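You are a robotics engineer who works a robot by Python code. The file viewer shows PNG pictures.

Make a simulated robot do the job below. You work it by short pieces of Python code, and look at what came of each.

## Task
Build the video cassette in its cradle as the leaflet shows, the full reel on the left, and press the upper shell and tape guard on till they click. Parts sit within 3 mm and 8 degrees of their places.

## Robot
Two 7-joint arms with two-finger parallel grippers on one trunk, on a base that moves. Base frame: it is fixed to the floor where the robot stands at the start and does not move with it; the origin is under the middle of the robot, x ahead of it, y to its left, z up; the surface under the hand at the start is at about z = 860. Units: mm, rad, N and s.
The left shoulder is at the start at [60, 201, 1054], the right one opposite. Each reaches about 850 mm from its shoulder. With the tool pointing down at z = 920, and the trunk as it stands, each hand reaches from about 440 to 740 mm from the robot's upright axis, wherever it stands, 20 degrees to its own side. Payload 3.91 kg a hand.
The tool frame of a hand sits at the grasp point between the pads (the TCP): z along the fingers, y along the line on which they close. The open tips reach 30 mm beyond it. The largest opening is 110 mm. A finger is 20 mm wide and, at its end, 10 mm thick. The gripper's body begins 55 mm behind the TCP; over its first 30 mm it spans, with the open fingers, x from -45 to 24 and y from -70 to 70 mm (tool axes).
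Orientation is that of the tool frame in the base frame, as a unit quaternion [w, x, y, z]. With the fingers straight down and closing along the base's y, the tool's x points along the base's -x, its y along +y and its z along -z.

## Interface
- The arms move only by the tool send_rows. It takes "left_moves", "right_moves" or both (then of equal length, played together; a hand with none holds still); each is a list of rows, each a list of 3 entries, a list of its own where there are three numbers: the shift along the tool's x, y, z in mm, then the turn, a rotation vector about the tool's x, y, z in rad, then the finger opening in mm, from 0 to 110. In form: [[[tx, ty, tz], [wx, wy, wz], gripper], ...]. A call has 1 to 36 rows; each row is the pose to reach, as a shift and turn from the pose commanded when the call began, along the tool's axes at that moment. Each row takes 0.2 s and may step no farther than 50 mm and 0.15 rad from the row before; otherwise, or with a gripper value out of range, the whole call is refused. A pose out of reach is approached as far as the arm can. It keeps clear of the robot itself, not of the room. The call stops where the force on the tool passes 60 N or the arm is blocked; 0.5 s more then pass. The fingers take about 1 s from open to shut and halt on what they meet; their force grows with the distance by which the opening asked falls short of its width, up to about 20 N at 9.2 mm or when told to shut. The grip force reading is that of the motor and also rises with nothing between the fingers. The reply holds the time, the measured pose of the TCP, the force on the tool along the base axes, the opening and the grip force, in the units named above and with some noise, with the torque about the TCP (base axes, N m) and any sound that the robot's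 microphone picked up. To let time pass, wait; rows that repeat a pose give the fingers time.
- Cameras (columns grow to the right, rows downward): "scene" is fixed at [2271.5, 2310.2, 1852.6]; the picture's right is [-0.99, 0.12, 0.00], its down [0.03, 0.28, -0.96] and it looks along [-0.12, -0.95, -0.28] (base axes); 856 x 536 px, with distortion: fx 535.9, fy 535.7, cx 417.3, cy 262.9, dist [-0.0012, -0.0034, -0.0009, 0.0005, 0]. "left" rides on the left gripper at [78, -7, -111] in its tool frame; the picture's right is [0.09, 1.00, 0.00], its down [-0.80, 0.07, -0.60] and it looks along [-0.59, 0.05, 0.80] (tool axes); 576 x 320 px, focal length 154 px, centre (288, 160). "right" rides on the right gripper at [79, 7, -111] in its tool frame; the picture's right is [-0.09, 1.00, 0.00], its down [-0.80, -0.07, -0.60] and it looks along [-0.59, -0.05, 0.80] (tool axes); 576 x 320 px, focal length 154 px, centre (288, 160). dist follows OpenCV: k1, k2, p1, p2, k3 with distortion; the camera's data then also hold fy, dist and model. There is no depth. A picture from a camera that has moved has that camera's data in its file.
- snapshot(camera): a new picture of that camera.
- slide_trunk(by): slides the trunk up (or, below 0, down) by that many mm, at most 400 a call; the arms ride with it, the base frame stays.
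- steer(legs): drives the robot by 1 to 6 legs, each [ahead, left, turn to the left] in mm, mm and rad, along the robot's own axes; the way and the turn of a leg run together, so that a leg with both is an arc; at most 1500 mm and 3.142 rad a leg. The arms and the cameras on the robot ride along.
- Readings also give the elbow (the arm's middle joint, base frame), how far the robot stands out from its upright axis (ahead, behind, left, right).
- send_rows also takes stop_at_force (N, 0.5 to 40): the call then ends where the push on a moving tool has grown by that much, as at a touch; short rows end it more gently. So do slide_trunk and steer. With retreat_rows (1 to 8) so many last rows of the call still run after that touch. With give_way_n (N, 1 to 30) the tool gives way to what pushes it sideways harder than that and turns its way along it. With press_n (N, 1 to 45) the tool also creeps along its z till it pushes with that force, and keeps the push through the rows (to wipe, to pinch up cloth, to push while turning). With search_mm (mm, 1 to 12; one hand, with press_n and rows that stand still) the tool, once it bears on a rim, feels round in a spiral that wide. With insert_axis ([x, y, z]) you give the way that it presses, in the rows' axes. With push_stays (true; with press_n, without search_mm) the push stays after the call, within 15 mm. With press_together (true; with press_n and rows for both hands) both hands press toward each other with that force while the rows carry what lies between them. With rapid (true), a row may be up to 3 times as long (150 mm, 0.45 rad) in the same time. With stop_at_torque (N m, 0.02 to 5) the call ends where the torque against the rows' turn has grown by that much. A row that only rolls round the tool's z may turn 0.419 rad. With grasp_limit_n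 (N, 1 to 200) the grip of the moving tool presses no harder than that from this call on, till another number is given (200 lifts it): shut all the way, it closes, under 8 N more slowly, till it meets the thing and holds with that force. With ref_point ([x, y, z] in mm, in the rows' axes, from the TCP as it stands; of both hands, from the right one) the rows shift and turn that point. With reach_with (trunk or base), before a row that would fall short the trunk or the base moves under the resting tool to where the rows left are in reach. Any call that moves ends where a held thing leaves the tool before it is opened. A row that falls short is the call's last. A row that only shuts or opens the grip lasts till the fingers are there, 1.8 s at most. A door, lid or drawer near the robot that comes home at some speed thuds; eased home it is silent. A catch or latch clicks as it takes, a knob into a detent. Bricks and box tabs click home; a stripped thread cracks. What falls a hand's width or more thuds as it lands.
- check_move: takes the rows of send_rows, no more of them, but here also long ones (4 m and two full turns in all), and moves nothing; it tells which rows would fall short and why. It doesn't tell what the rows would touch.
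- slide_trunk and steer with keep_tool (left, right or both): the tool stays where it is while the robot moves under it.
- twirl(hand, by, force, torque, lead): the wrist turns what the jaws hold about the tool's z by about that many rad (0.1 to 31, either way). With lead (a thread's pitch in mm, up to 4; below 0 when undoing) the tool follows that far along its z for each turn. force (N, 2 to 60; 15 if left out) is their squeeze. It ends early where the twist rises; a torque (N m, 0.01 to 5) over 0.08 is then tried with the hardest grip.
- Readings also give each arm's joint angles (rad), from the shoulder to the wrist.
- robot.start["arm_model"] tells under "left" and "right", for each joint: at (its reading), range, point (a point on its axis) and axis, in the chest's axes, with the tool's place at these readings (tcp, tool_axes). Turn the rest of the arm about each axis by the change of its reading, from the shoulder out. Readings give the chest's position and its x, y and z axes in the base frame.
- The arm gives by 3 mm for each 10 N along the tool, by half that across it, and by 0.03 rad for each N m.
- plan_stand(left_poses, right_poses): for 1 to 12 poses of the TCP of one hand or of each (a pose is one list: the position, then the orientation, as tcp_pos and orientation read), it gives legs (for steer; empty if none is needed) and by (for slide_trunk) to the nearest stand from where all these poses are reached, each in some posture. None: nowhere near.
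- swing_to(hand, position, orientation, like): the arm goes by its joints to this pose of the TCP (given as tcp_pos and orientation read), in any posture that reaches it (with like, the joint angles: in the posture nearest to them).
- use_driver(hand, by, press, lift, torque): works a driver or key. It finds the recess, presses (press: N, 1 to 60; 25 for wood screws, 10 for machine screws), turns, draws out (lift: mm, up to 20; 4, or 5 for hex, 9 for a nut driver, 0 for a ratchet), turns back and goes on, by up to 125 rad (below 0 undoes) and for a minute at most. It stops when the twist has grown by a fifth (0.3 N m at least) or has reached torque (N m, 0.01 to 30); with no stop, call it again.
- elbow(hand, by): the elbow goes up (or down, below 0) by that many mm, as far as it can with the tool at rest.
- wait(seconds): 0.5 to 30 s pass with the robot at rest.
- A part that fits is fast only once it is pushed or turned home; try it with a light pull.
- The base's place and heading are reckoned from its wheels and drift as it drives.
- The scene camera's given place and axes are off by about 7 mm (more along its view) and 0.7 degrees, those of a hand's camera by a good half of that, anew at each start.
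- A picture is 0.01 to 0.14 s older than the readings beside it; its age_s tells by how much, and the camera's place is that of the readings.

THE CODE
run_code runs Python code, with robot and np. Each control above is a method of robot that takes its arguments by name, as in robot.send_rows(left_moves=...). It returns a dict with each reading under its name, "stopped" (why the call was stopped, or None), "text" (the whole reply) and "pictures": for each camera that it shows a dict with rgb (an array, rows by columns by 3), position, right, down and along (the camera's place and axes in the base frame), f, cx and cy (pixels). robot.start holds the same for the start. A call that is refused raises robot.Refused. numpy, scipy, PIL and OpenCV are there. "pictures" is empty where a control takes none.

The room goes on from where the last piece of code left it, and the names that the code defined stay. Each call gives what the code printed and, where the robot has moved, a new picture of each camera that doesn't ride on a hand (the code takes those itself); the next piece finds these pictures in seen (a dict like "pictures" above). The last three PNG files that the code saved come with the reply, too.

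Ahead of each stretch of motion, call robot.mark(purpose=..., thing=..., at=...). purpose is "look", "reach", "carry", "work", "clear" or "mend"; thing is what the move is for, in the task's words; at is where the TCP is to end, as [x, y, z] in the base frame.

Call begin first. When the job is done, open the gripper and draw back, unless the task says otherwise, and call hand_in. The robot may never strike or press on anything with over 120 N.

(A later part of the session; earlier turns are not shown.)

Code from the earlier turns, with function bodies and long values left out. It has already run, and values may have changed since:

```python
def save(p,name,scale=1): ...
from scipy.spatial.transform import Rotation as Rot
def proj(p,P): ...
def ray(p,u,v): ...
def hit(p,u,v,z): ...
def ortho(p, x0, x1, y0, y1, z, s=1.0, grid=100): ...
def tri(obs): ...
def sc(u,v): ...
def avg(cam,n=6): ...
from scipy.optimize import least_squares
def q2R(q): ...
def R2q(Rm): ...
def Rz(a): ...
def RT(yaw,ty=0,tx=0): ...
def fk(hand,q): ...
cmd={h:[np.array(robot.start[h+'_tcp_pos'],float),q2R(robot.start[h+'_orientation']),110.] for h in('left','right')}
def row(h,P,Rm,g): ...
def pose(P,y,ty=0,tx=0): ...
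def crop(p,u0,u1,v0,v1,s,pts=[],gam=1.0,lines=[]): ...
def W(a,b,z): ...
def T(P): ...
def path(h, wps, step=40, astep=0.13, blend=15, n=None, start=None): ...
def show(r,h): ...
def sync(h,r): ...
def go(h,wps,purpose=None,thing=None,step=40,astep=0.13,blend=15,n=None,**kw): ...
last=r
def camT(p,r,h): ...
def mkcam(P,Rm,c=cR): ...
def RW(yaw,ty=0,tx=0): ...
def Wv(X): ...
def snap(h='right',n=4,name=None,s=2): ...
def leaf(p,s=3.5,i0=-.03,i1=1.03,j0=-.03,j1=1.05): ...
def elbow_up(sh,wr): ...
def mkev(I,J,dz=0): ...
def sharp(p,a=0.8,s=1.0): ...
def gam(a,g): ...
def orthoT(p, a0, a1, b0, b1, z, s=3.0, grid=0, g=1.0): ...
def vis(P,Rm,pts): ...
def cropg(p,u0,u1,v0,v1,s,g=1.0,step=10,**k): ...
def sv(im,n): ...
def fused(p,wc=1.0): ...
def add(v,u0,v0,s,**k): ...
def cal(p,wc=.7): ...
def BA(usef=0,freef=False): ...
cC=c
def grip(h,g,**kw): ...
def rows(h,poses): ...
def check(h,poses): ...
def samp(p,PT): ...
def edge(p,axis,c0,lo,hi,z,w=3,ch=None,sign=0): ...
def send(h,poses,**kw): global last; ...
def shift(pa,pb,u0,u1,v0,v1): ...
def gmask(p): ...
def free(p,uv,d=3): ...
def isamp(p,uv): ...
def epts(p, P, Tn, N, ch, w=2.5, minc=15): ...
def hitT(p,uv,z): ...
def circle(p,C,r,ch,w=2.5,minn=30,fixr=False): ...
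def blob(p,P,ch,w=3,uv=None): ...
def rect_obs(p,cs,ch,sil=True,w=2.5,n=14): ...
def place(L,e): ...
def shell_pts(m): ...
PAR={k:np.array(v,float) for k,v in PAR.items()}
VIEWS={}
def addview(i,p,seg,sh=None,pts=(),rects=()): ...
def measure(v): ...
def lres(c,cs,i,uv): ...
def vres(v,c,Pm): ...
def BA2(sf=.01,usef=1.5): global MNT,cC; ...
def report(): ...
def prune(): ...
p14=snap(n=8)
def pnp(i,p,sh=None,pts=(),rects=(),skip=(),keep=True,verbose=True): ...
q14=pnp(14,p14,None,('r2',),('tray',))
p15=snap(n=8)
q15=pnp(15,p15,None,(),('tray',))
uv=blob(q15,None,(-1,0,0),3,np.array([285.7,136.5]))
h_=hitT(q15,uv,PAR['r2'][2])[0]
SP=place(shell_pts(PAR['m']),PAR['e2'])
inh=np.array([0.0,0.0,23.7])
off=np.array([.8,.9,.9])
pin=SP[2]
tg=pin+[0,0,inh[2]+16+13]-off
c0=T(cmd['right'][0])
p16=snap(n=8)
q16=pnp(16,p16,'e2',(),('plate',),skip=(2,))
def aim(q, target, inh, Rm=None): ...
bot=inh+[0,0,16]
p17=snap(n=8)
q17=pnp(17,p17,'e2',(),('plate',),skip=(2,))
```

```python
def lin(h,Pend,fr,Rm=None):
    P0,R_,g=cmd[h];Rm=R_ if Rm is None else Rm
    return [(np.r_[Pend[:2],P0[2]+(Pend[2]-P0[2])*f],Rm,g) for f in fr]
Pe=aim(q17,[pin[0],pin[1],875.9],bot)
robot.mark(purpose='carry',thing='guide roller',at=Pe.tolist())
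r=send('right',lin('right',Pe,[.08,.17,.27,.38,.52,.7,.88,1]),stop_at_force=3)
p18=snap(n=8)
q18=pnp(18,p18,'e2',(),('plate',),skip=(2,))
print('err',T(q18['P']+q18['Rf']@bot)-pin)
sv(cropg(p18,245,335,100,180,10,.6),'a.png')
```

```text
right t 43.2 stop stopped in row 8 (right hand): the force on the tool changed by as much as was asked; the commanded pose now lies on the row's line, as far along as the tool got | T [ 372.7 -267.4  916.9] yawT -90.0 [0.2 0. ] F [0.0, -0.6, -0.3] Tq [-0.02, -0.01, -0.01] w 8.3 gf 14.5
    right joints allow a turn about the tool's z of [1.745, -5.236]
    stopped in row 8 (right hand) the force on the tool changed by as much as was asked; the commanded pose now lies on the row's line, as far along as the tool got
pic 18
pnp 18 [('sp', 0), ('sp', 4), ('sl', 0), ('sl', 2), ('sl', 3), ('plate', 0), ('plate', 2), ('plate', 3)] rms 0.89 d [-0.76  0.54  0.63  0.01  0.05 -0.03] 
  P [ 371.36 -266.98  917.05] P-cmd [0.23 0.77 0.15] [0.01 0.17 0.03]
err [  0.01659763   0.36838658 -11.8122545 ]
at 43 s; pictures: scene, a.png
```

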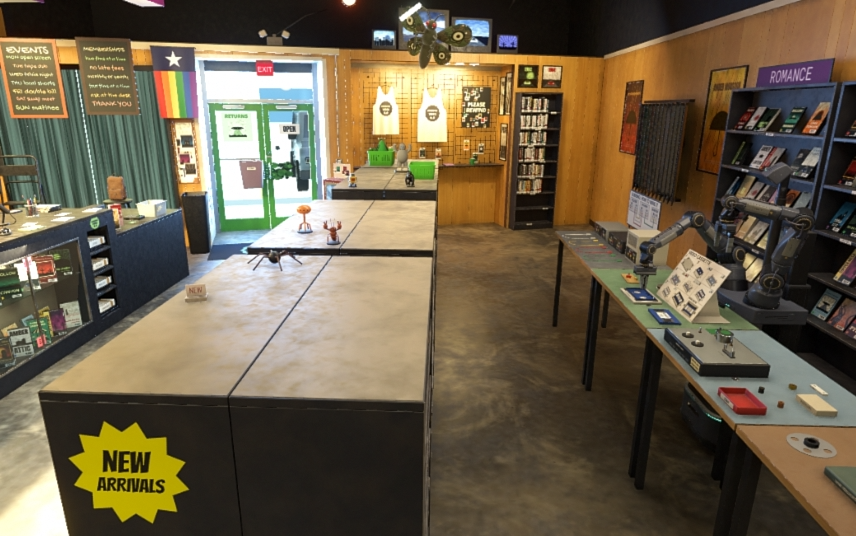

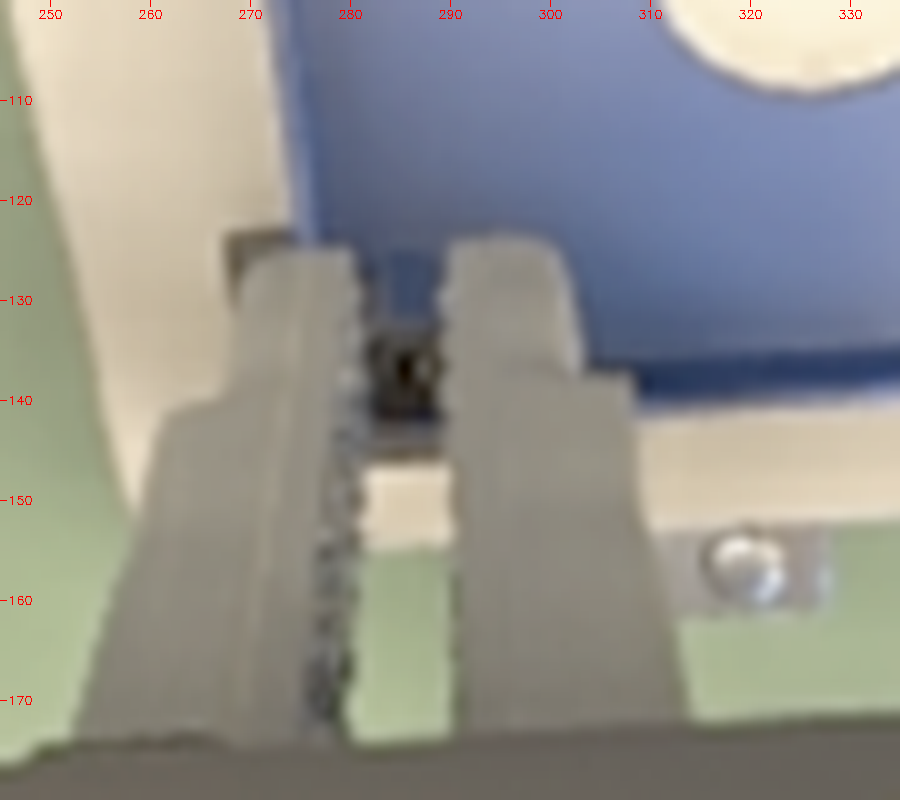

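```python
c0=T(cmd['right'][0])
robot.mark(purpose='clear',thing='guide roller',at=W(c0[0],c0[1],945).tolist())
r=grip('right',24)
p19=snap(n=8);sv(cropg(p19,245,335,100,180,10,.6),'a.png')
off=np.array([.9,1.1,-.3]);tg=PAR['r1']+[0,0,23.5+22]-off
r=go('right',[(W(c0[0],c0[1],955),None,24),(W(tg[0],tg[1]+25,950),None,24),(W(*tg),None,24)],'reach','guide roller',blend=12,step=40)
p20=snap(n=8,name='b.png')
q20=pnp(20,p20,None,('r1','k1','k2'),('tray',))
sv(orthoT(q20,300,410,-610,-460,880,9,10,1),'c.png')
```

```text
right t 43.9 stop None | T [ 372.7 -267.3  916.8] yawT -90.0 [0.2 0. ] F [0.3, 0.4, 0.9] Tq [0.01, 0.03, 0.01] w 24.1 gf 0.1
    left_mean force [0.18, 0.23, 0.21]
    right_mean force [0.04, -0.06, 0.41]
    right joints allow a turn about the tool's z of [1.745, -5.236]
pic 19
right t 47.0 stop None | T [ 341.2 -578.1  927.4] yawT -90.0 [0.2 0. ] F [-0.5, 0.0, -1.5] Tq [-0.02, 0.01, -0.02] w 24.1 gf 0.0
    right joints allow a turn about the tool's z of [2.269, -4.712]
pic 20
pnp 20 [('pt', 'r1'), ('pt', 'k1'), ('pt', 'k2'), ('tray', 0), ('tray', 2), ('tray', 3)] rms 0.32 d [ 0.32 -0.14 -0.63 -0.01  0.    0.  ] 
  P [ 341.77 -577.88  927.34] P-cmd [ 0.98  0.32 -0.68] [0.01 0.16 0.05]
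at 47 s; pictures: scene, a.png, b.png, c.png
```

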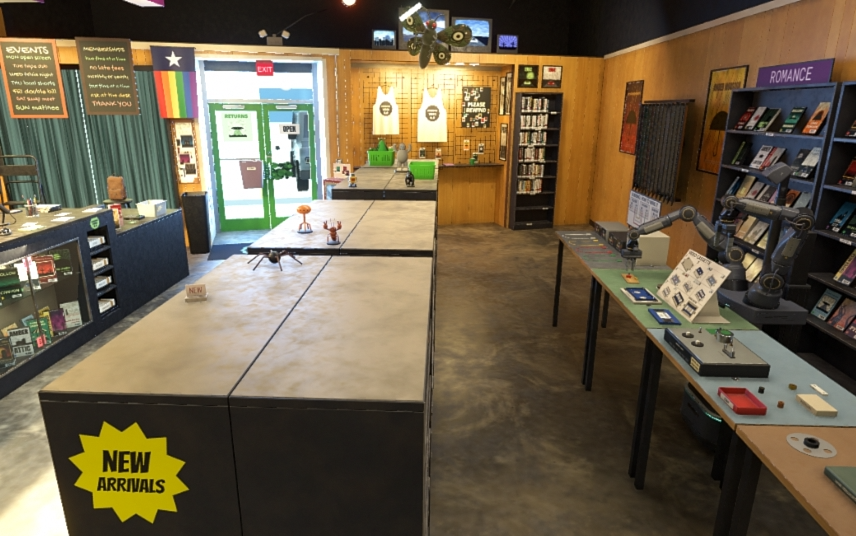

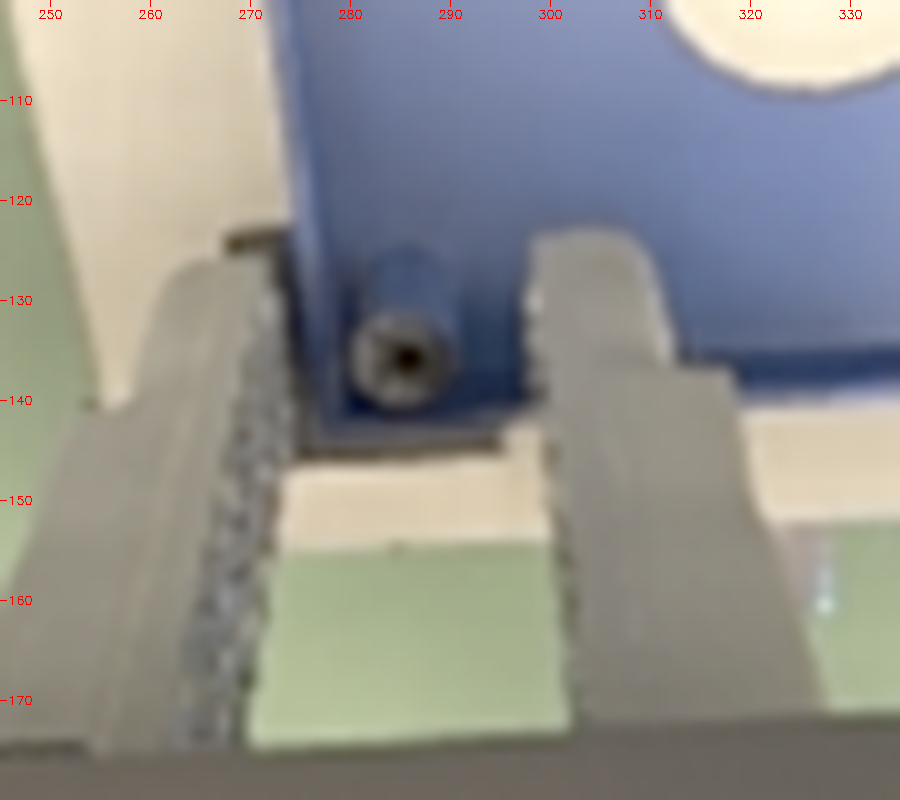

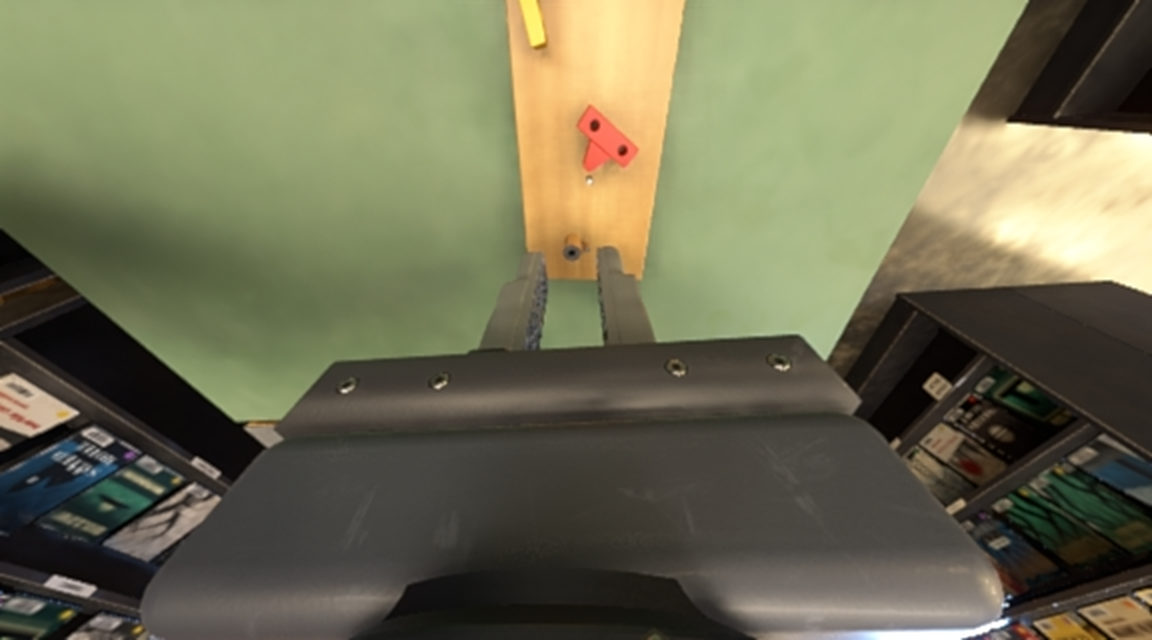

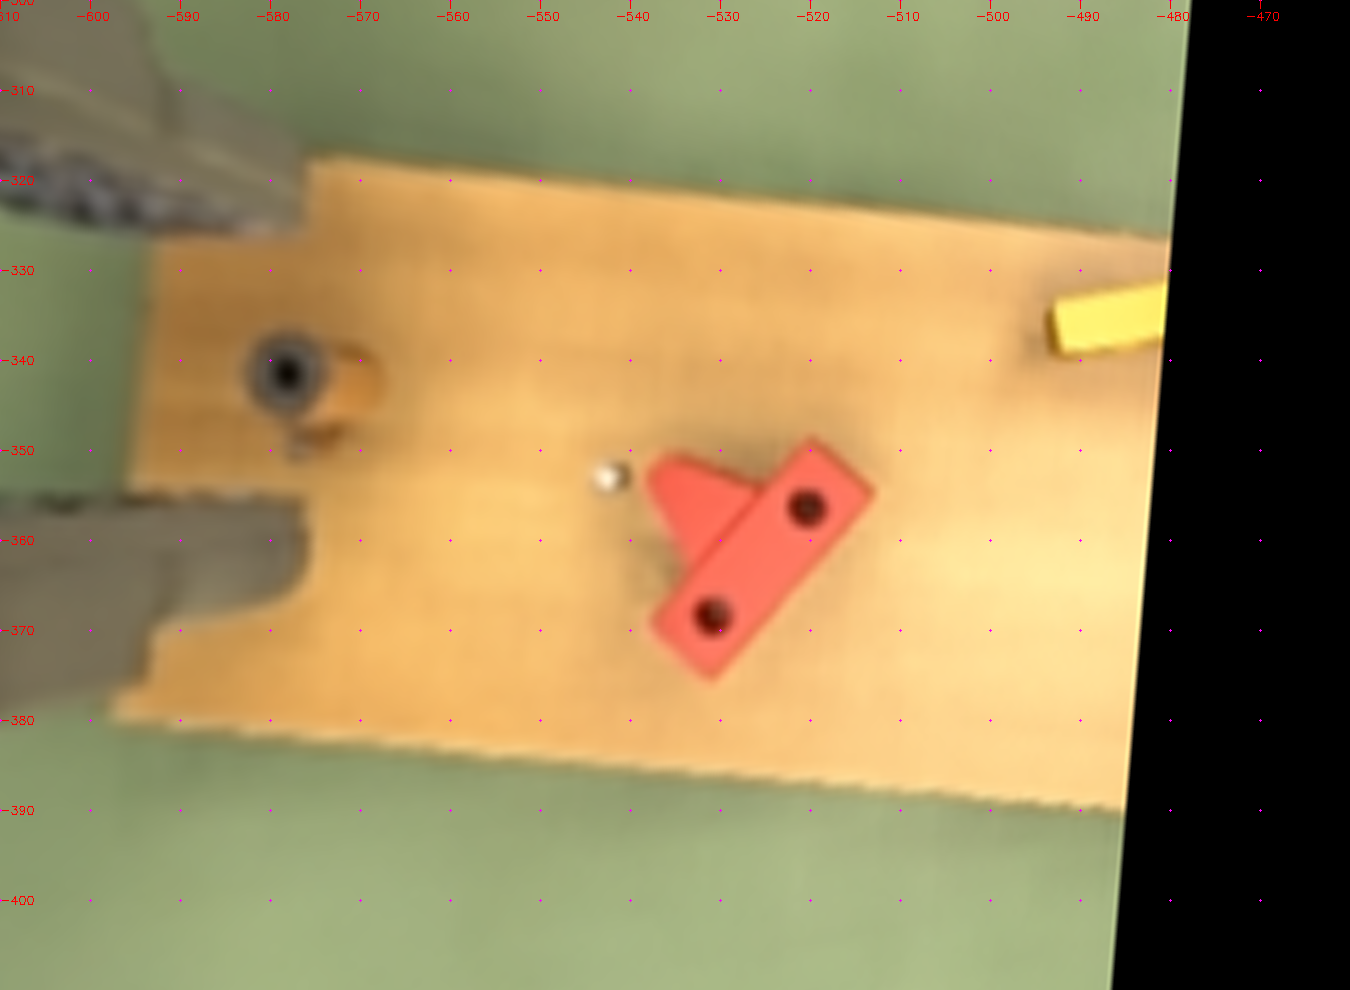

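```python
r=go('right',[(aim(q20,PAR['r1'],np.array([0,0,24.6])),None,24)],'reach','guide roller',step=10)
p21=snap(n=8)
q21=pnp(21,p21,None,('r1','k1','k2'),('tray',))
inh=q21['Rf'].T@(Wv(PAR['r1'])-q21['P']);print('roller in tool',inh)
a=cropg(p21,245,335,100,180,8,.8)
if abs(inh[:2]).max()<1.5 and any(o[1]=='r1' for o in VIEWS[21]['O']):
    r=grip('right',0,grasp_limit_n=14)
    p22=snap(n=8);q22=pnp(22,p22,None,('k1','k2'),('tray',))
    print(blob(q21,None,(-1,0,0),3,np.array([285.7,136.5])),blob(q22,None,(-1,0,0),3,np.array([285.7,136.5])),q22['Rf'].T@(Wv(PAR['r1'])-q22['P']))
    a=np.hstack([a,cropg(p22,245,335,100,180,8,.8)])
sv(a,'a.png')
```

```text
right t 48.0 stop None | T [ 339.8 -576.9  906. ] yawT -90.0 [0.2 0. ] F [-0.3, -1.1, -0.8] Tq [0.02, 0.02, -0.02] w 24.1 gf 0.0
    right joints allow a turn about the tool's z of [2.269, -4.712]
pic 21
pnp 21 [('pt', 'r1'), ('pt', 'k1'), ('pt', 'k2'), ('tray', 0), ('tray', 2), ('tray', 3)] rms 0.24 d [ 0.9  -0.03  0.8   0.01 -0.01 -0.  ] 
  P [ 341.39 -576.72  907.09] P-cmd [ 0.62  0.69 -0.4 ] [ 0.06  0.17 -0.02]
roller in tool [-0.39264166  0.37408923 24.87333098]
right t 49.5 stop None | T [ 339.4 -576.7  906.4] yawT -90.0 [-0.1  0.2] F [0.1, -0.3, 0.2] Tq [0.0, -0.02, 0.01] w 8.8 gf 13.7
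    left_mean force [-0.14, -0.15, 0.14]
    right_mean force [0.03, -0.1, 0.29]
    right joints allow a turn about the tool's z of [2.269, -4.712]
pic 22
pnp 22 [('pt', 'k1'), ('pt', 'k2'), ('tray', 0), ('tray', 2), ('tray', 3)] rms 0.21 d [ 0.88  0.29 -0.48 -0.01  0.    0.  ] 
  P [ 341.01 -576.53  906.95] P-cmd [ 0.24  0.88 -0.54] [ 0.13 -0.11  0.01]
[286.11505595 136.58461515] [285.4187007  137.02070115] [-0.63481614  0.6426271  24.73584403]
at 50 s; pictures: scene, a.png
```

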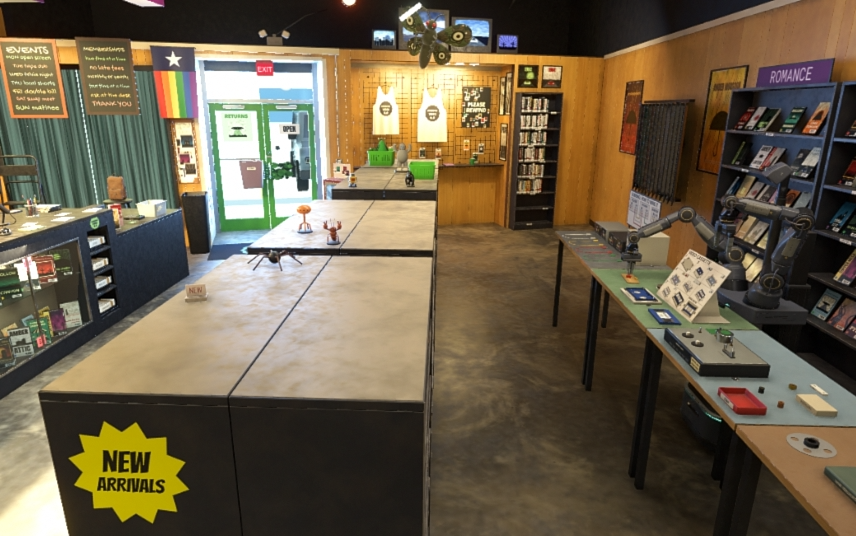

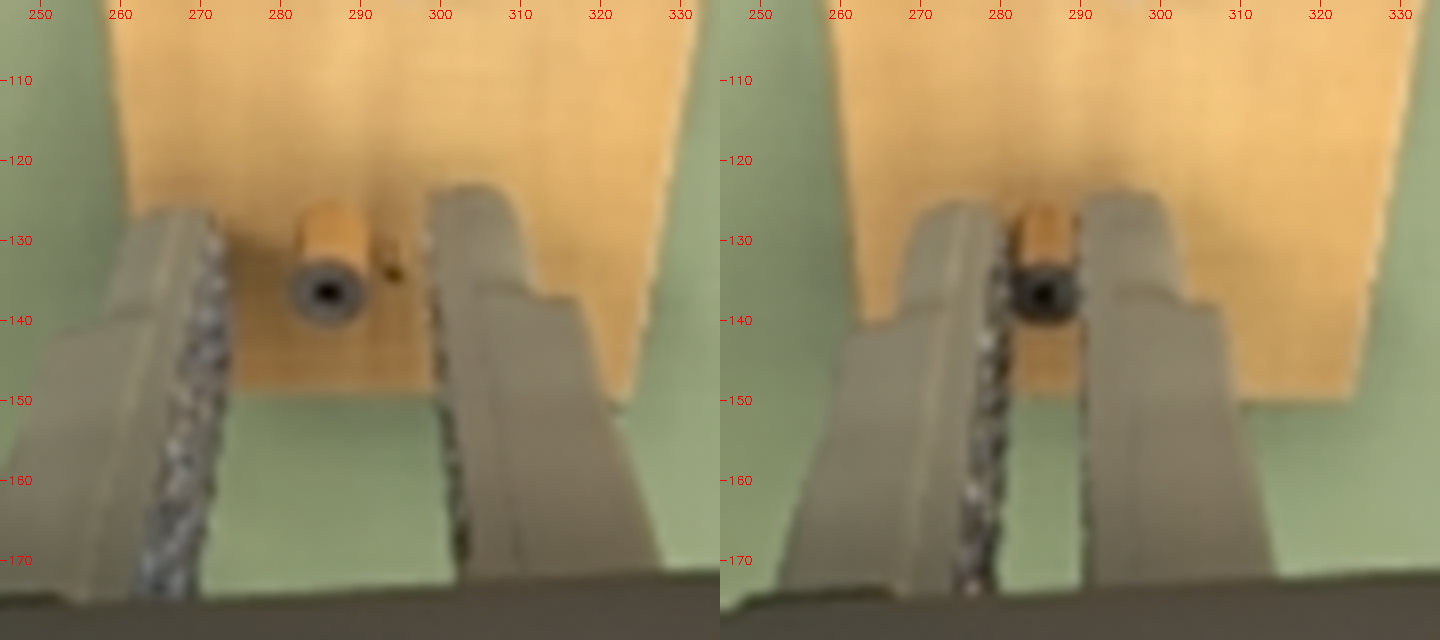

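```python
inh=np.array([-.65,0,24.8]);bot=inh+[0,0,16];off=np.array([0,.4,.6])
pin=SP[3];tg=pin+[0,.65,bot[2]+15]-off
c0=T(cmd['right'][0])
r=go('right',[(W(c0[0],c0[1],950),None,0),(W(tg[0],tg[1]-40,962),None,0),(W(*tg),None,0)],'carry','guide roller',blend=12,step=38)
print(r['right_joint angles'],T(r['right_elbow']))
p23=snap(n=8,name='c.png')
q23=pnp(23,p23,'e2',(),('plate',),skip=(2,3))
sv(cropg(p23,245,335,100,180,10,.7),'a.png')
sv(cropg(q23,200,420,40,200,6,.8,pts=list(Wv(SP))),'b.png')
print(proj(q23,Wv(pin)));print('err',T(q23['P']+q23['Rf']@bot)-pin)
```

```text
right t 53.0 stop None | T [ 372.2 -103.5  944.7] yawT -90.0 [-0.2  0.1] F [-0.8, -0.3, -0.5] Tq [0.0, -0.03, 0.01] w 8.8 gf 13.5
    right joints allow a turn about the tool's z of [1.047, -5.411]
[-0.611, 1.208, -0.253, 0.799, -0.073, 1.314, 2.087] [ 108.07476696 -251.54834423 1227.9       ]
pic 23
pnp 23 [('sp', 1), ('sl', 0), ('sl', 2), ('plate', 0), ('plate', 2)] rms 0.63 d [-0.21  0.04  0.5  -0.01  0.02  0.03] 
  P [ 372.23 -103.85  944.96] P-cmd [0.65 2.73 0.61] [ 0.09 -0.11  0.02]
[285.71961696 125.80201339]
err [ 0.71016025  2.40338391 15.0054706 ]
at 53 s; pictures: scene, c.png, a.png, b.png
```

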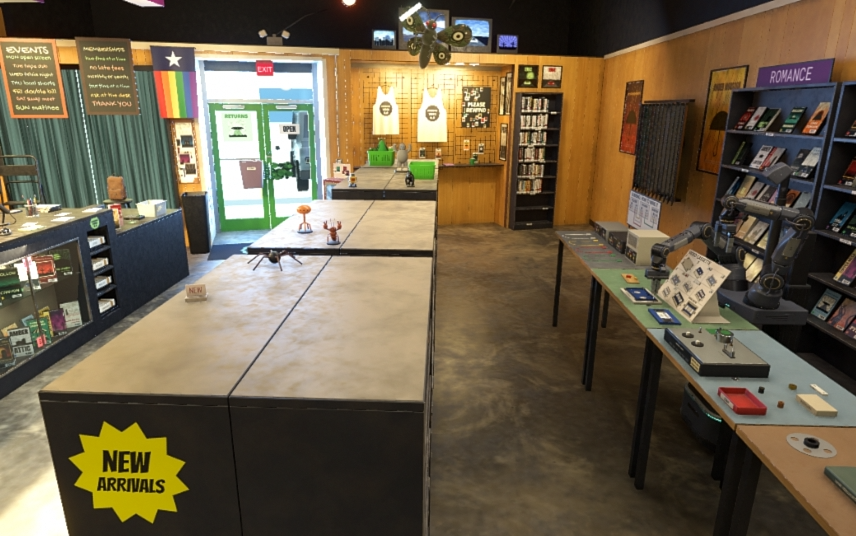

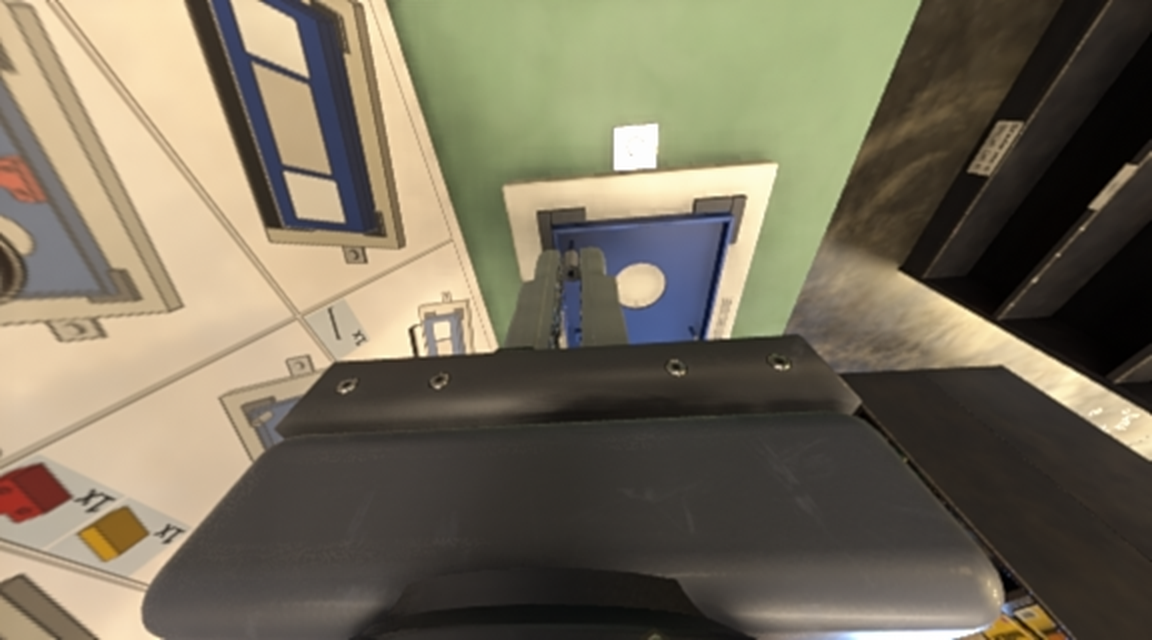

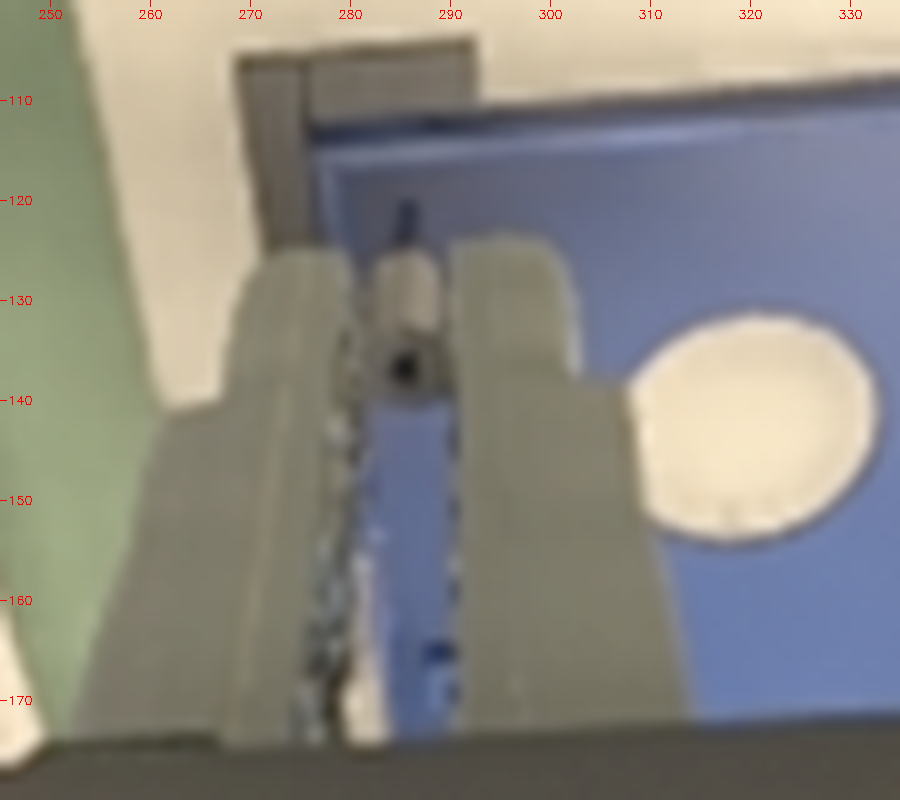

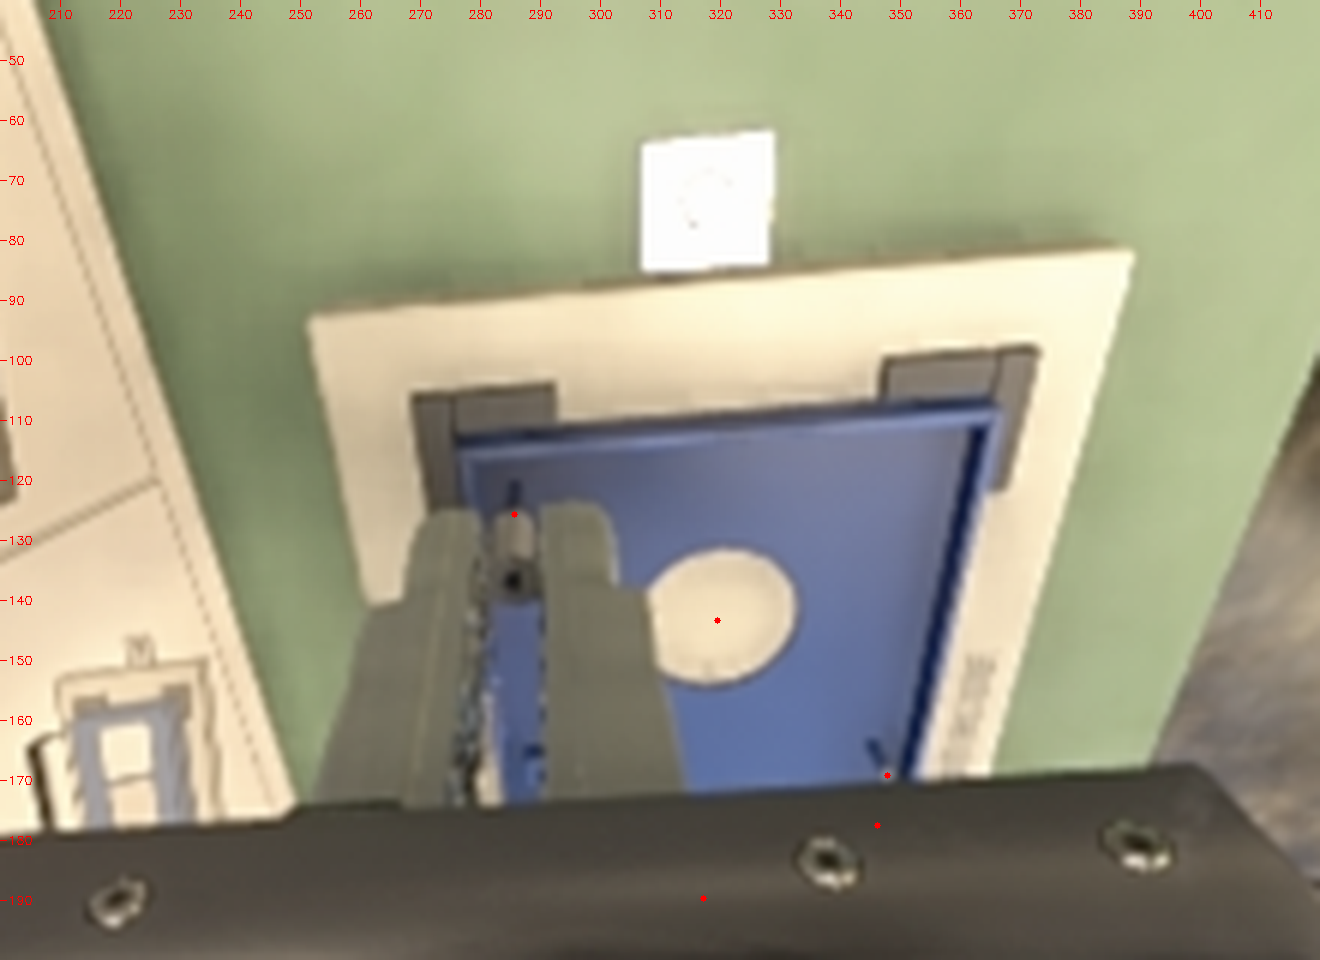

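```python
print(proj(q23,Wv([pin[0],pin[1]+1.5,874.7])),'plate end',edge(q23,'b',-71.3,340,390,871.6,2.5,(1,0,0),-1),PAR['plate'][1]+PAR['plate'][5])
r=go('right',[(aim(q23,pin+[0,0,2.2],bot),None,0)],'carry','guide roller',step=5)
p24=snap(n=8)
q24=pnp(24,p24,'e2',(),('plate',),skip=(2,3))
print('err',T(q24['P']+q24['Rf']@bot)-pin,'plate end',edge(q24,'b',-71.3,340,390,871.6,2.5,(1,0,0),-1))
sv(cropg(p24,245,335,100,180,10,.6),'a.png')
sv(leaf(q23,8,.2,.7,.38,1.0),'b.png')
```

```text
[285.7819577  119.65040107] plate end -72.5 -71.2966278738006
right t 54.9 stop None | T [ 371.4 -106.9  931.6] yawT -90.0 [-0.2  0.1] F [-0.8, 0.3, -0.6] Tq [0.03, 0.01, 0.0] w 8.8 gf 13.3
    right joints allow a turn about the tool's z of [1.047, -5.411]
pic 24
pnp 24 [('sp', 1), ('sl', 2), ('plate', 0), ('plate', 2)] rms 0.65 d [-0.93 -0.24  0.28 -0.02  0.04  0.02] 
  P [ 370.86 -107.75  931.33] P-cmd [-0.02  1.23 -0.22] [ 0.09 -0.15 -0.01]
err [-0.63010424 -1.49087433  1.37205679] plate end -72.3
at 55 s; pictures: scene, a.png, b.png
```

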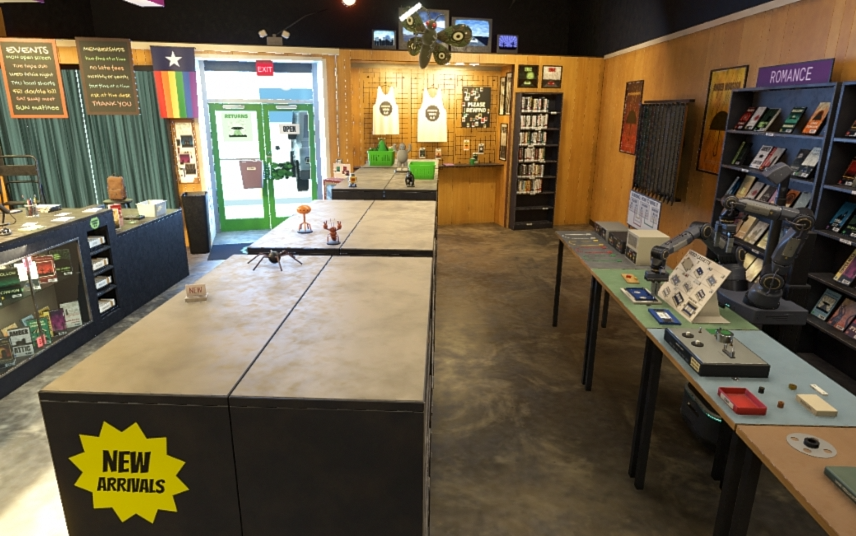

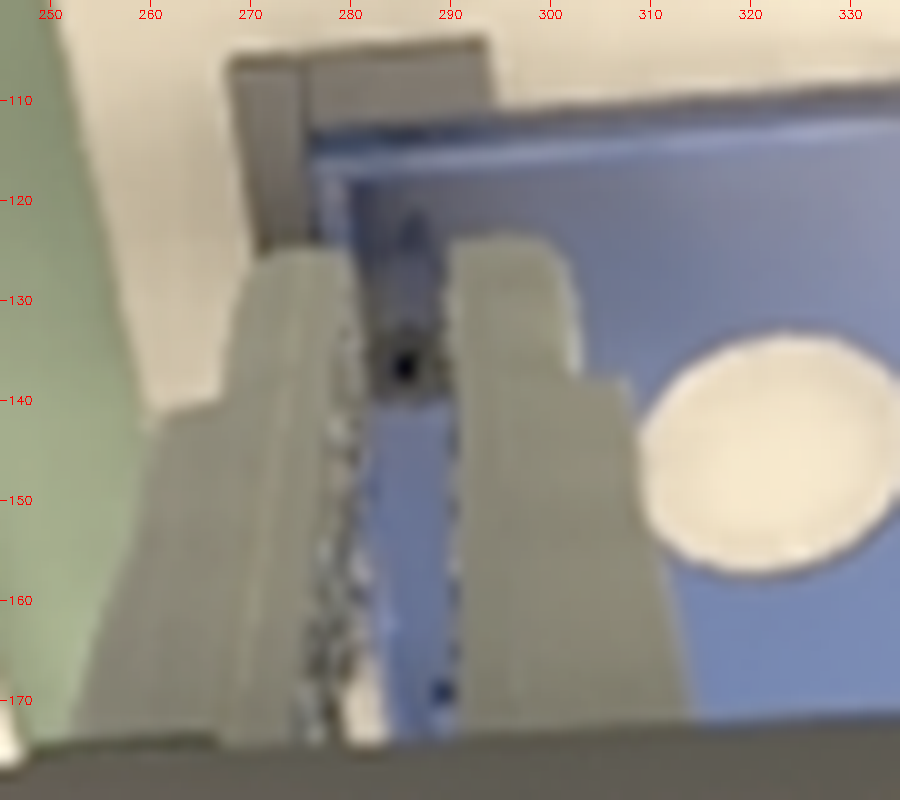

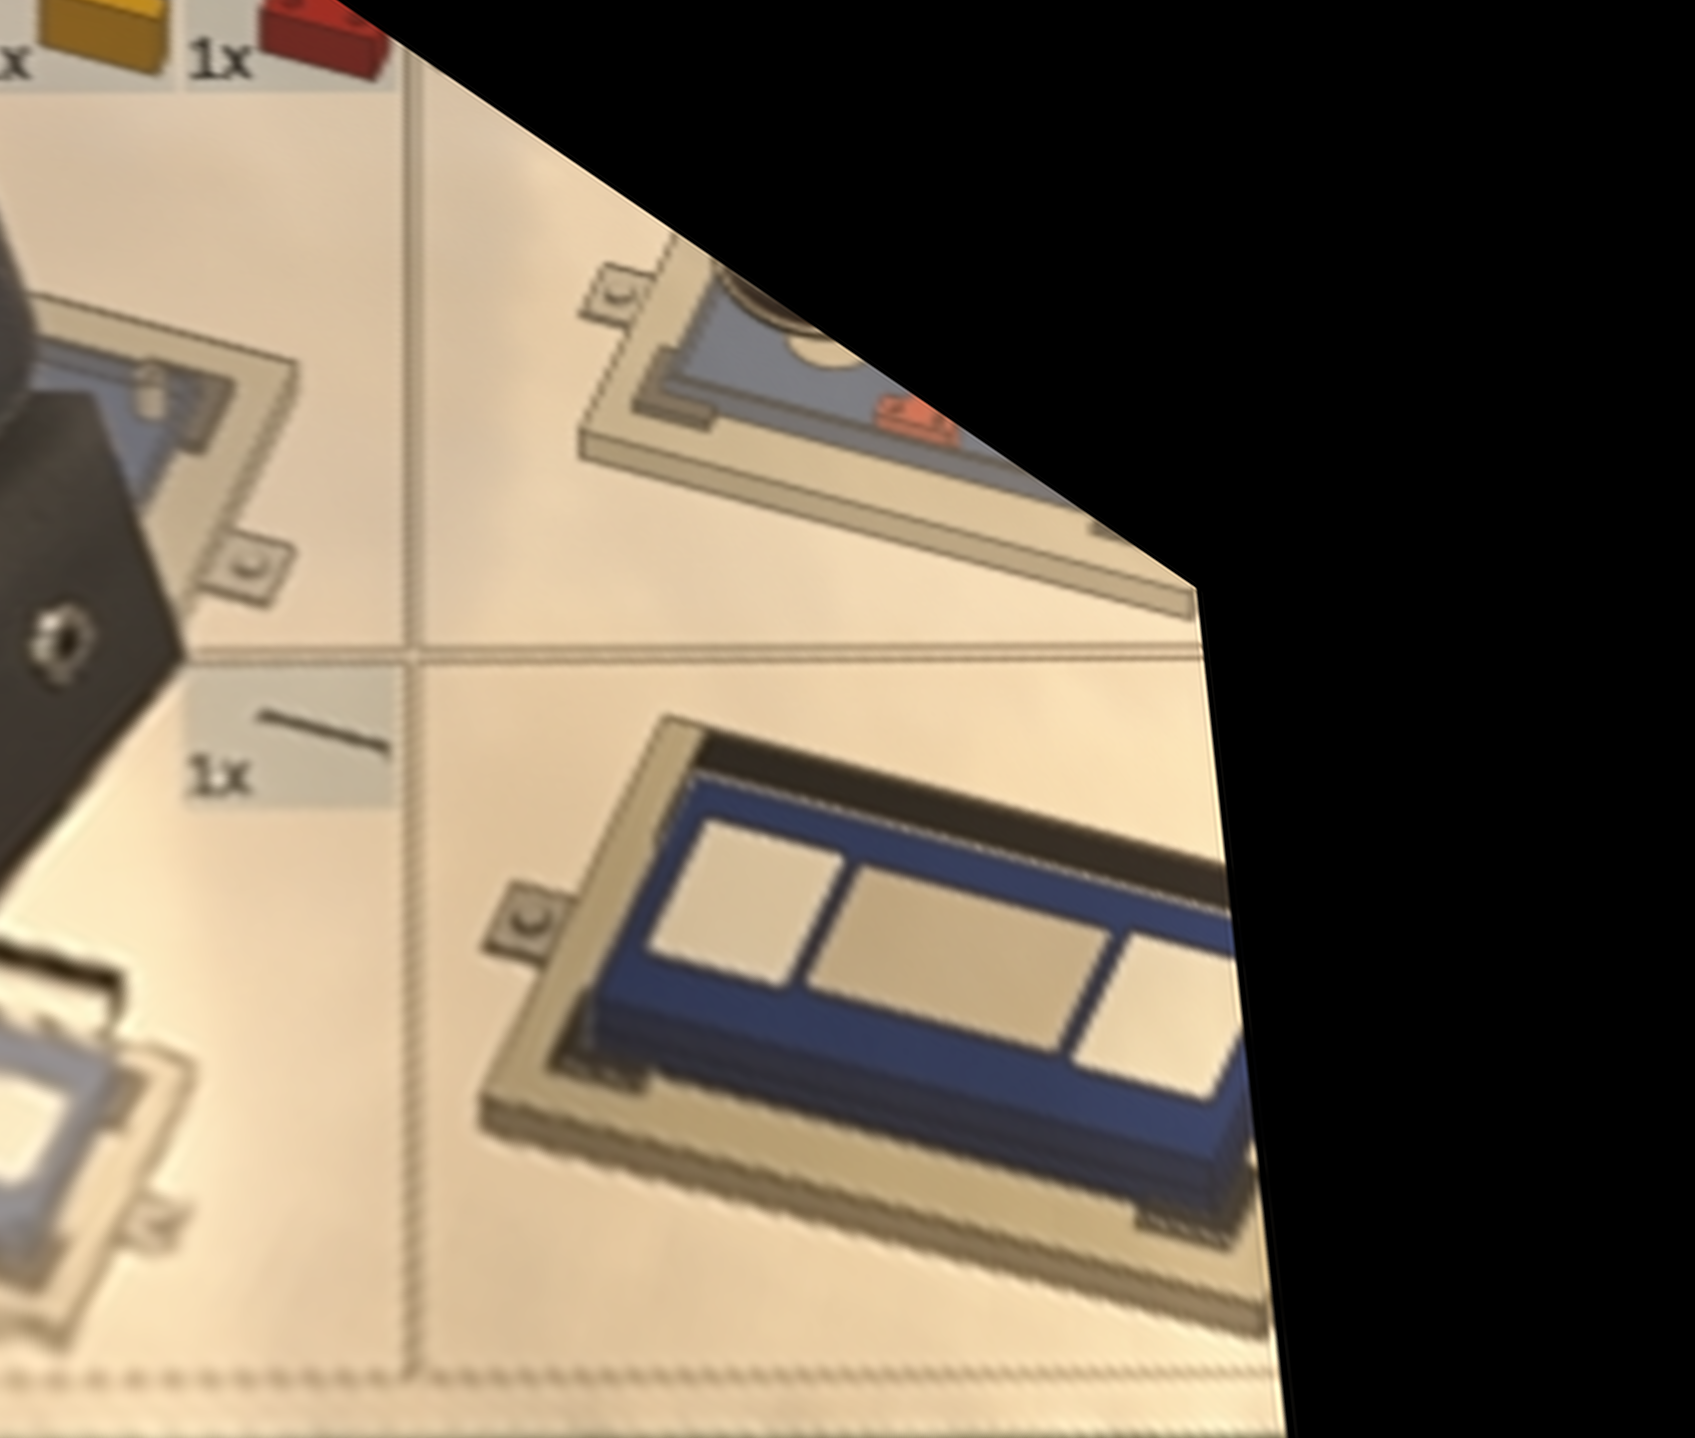

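```python
p25=snap(n=8)
q25=pnp(25,p25,'e2',(),('plate',),skip=(2,3),keep=False)
print(shift(p24,p25,305,340,128,162))
for q in(q23,q24,q25): print('shell end',edge(q,'b',-94.9,366,400,884.77,2,(0,0,1),-1),'err',T(q['P']+q['Rf']@bot)-pin)
Pn=aim(q25,pin+[0,0,1.3],bot);Pn=cmd['right'][0]+.8*(Pn-cmd['right'][0])
r=send('right',[(Pn,cmd['right'][1],0)])
p26=snap(n=8)
q26=pnp(26,p26,'e2',(),('plate',),skip=(2,3),keep=False)
print('shell end',edge(q26,'b',-94.9,366,400,884.77,2,(0,0,1),-1),'err',T(q26['P']+q26['Rf']@bot)-pin)
sv(cropg(p26,245,335,100,180,10,.6),'a.png')
```

```text
pic 25
pnp 25 [('sp', 1), ('sl', 2), ('plate', 0), ('plate', 2)] rms 0.65 d [-0.93 -0.23  0.3  -0.01  0.04  0.01] 
  P [ 370.85 -107.74  931.34] P-cmd [-0.02  1.24 -0.21] [ 0.09 -0.15 -0.01]
(array([-0., -0.]), 1.0)
shell end -95.15 err [ 0.71016025  2.40338391 15.0054706 ]
shell end -95.0 err [-0.63010424 -1.49087433  1.37205679]
shell end -95.0 err [-0.63290104 -1.47843405  1.38428551]
right t 55.3 stop None | T [ 372.  -106.8  931.6] yawT -90.0 [-0.2  0.1] F [0.5, 0.1, -0.6] Tq [0.0, 0.0, -0.01] w 8.8 gf 13.5
    right joints allow a turn about the tool's z of [1.047, -5.411]
pic 26
pnp 26 [('sp', 1), ('sl', 2), ('plate', 0), ('plate', 2)] rms 0.64 d [-1.25  0.54  0.25  0.01  0.03  0.04] 
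  P [ 371.63 -107.48  931.82] P-cmd [0.24 0.33 0.33] [ 0.09 -0.1   0.05]
shell end -95.2 err [ 0.10348342 -1.21899346  1.85906045]
at 55 s; pictures: scene, a.png
```

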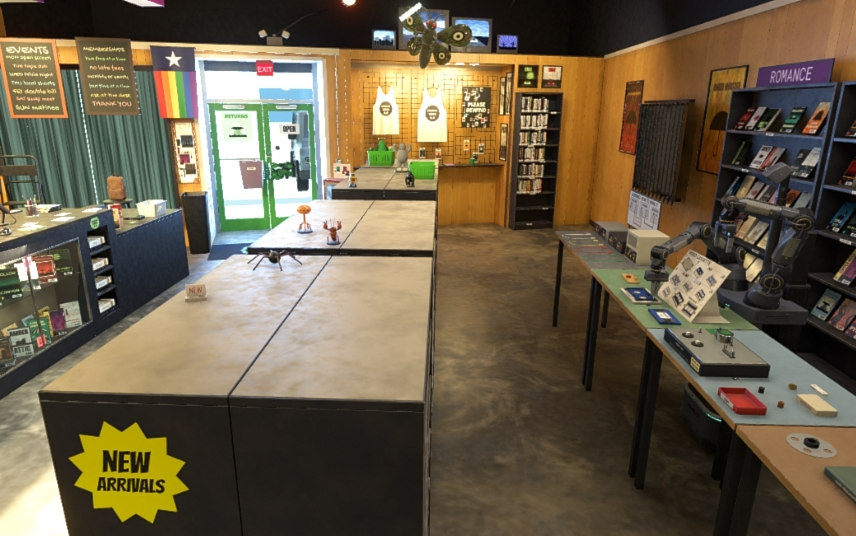

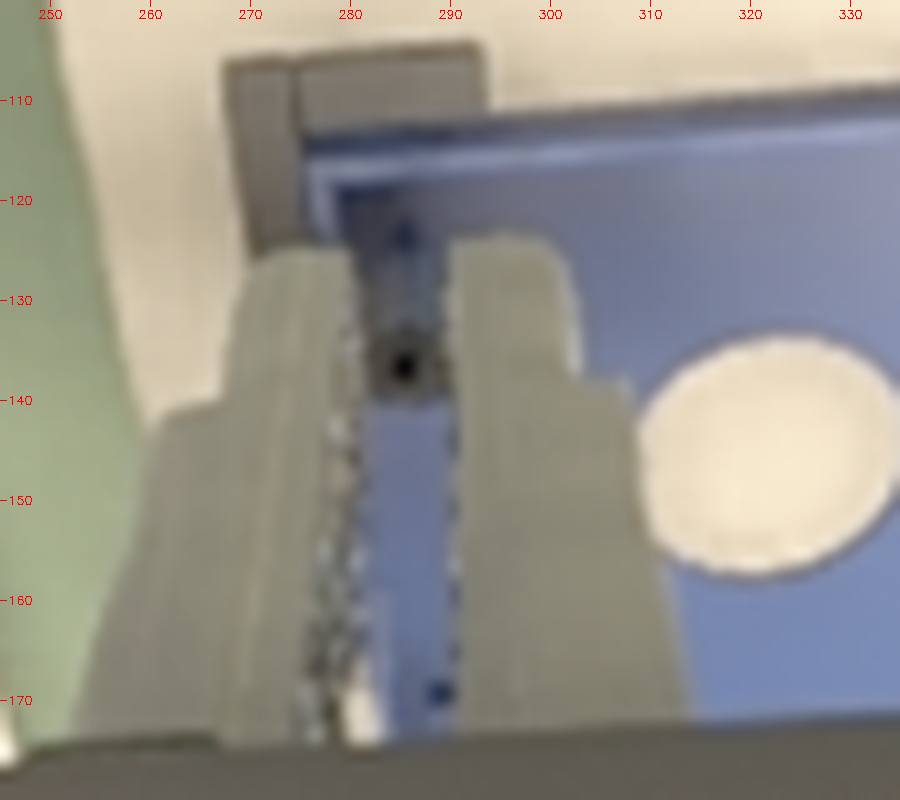

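```python
def settle(t=.5):
    global last
    last=robot.wait(seconds=t);print('meanF',last['right_mean force'])
settle(.6)
p27=snap(n=8)
q27=pnp(27,p27,'e2',(),('plate',),skip=(2,3),keep=False)
print(shift(p26,p27,305,340,128,162))
print('shell end',edge(q27,'b',-94.9,366,400,884.77,2,(0,0,1),-1),'err',T(q27['P']+q27['Rf']@bot)-pin)
```

```text
meanF [0.31, 0.05, -0.13]
pic 27
pnp 27 [('sp', 1), ('sl', 2), ('plate', 0), ('plate', 2)] rms 0.64 d [-0.58  0.84  0.05  0.01  0.03  0.04] 
  P [ 372.02 -107.19  931.52] P-cmd [0.64 0.61 0.04] [ 0.09 -0.09  0.01]
(array([-0.15,  0.28]), 0.999)
shell end -95.15 err [ 0.48402114 -0.93796312  1.56419588]
at 56 s; pictures: scene
```

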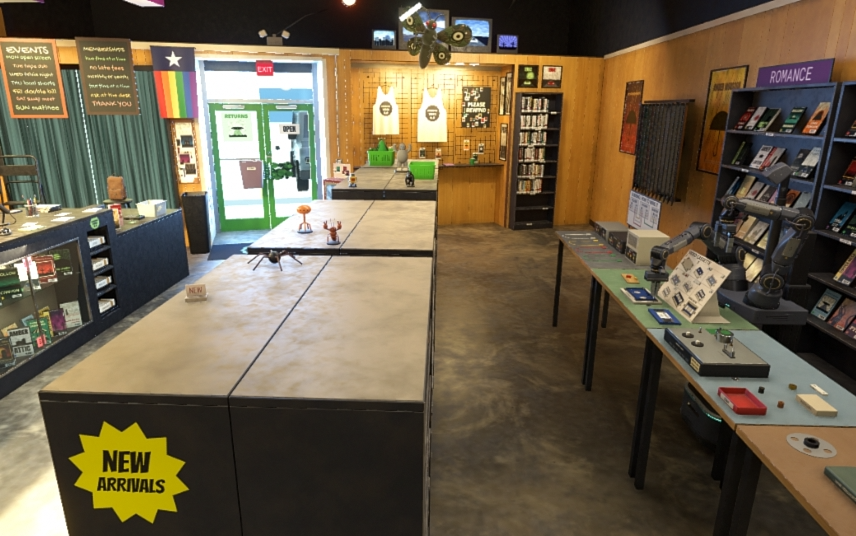

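```python
Pe=aim(q27,[pin[0],pin[1]-.15,876.3],bot)
robot.mark(purpose='carry',thing='guide roller',at=Pe.tolist())
r=send('right',lin('right',Pe,[.02,.09,.18,.28,.39,.53,.7,.88,1]),stop_at_force=3)
p28=snap(n=8)
q28=pnp(28,p28,'e2',(),('plate',),skip=(2,3),keep=False)
print('err',T(q28['P']+q28['Rf']@bot)-pin)
sv(cropg(p28,245,335,100,180,10,.6),'a.png')
```

```text
right t 58.0 stop None | T [ 370.8 -106.7  916.4] yawT -90.0 [-0.2  0.1] F [1.1, -0.5, 0.6] Tq [-0.01, -0.01, -0.01] w 8.8 gf 12.9
    right joints allow a turn about the tool's z of [1.047, -5.411]
pic 28
pnp 28 [('sp', 1), ('sl', 2), ('plate', 0), ('plate', 2)] rms 0.85 d [0.23 0.3  0.99 0.   0.02 0.05] 
  P [ 371.16 -106.9   917.24] P-cmd [0.26 0.11 0.18] [ 0.11 -0.13  0.04]
err [ -0.34834268  -0.62396062 -12.7197329 ]
at 58 s; pictures: scene, a.png
```

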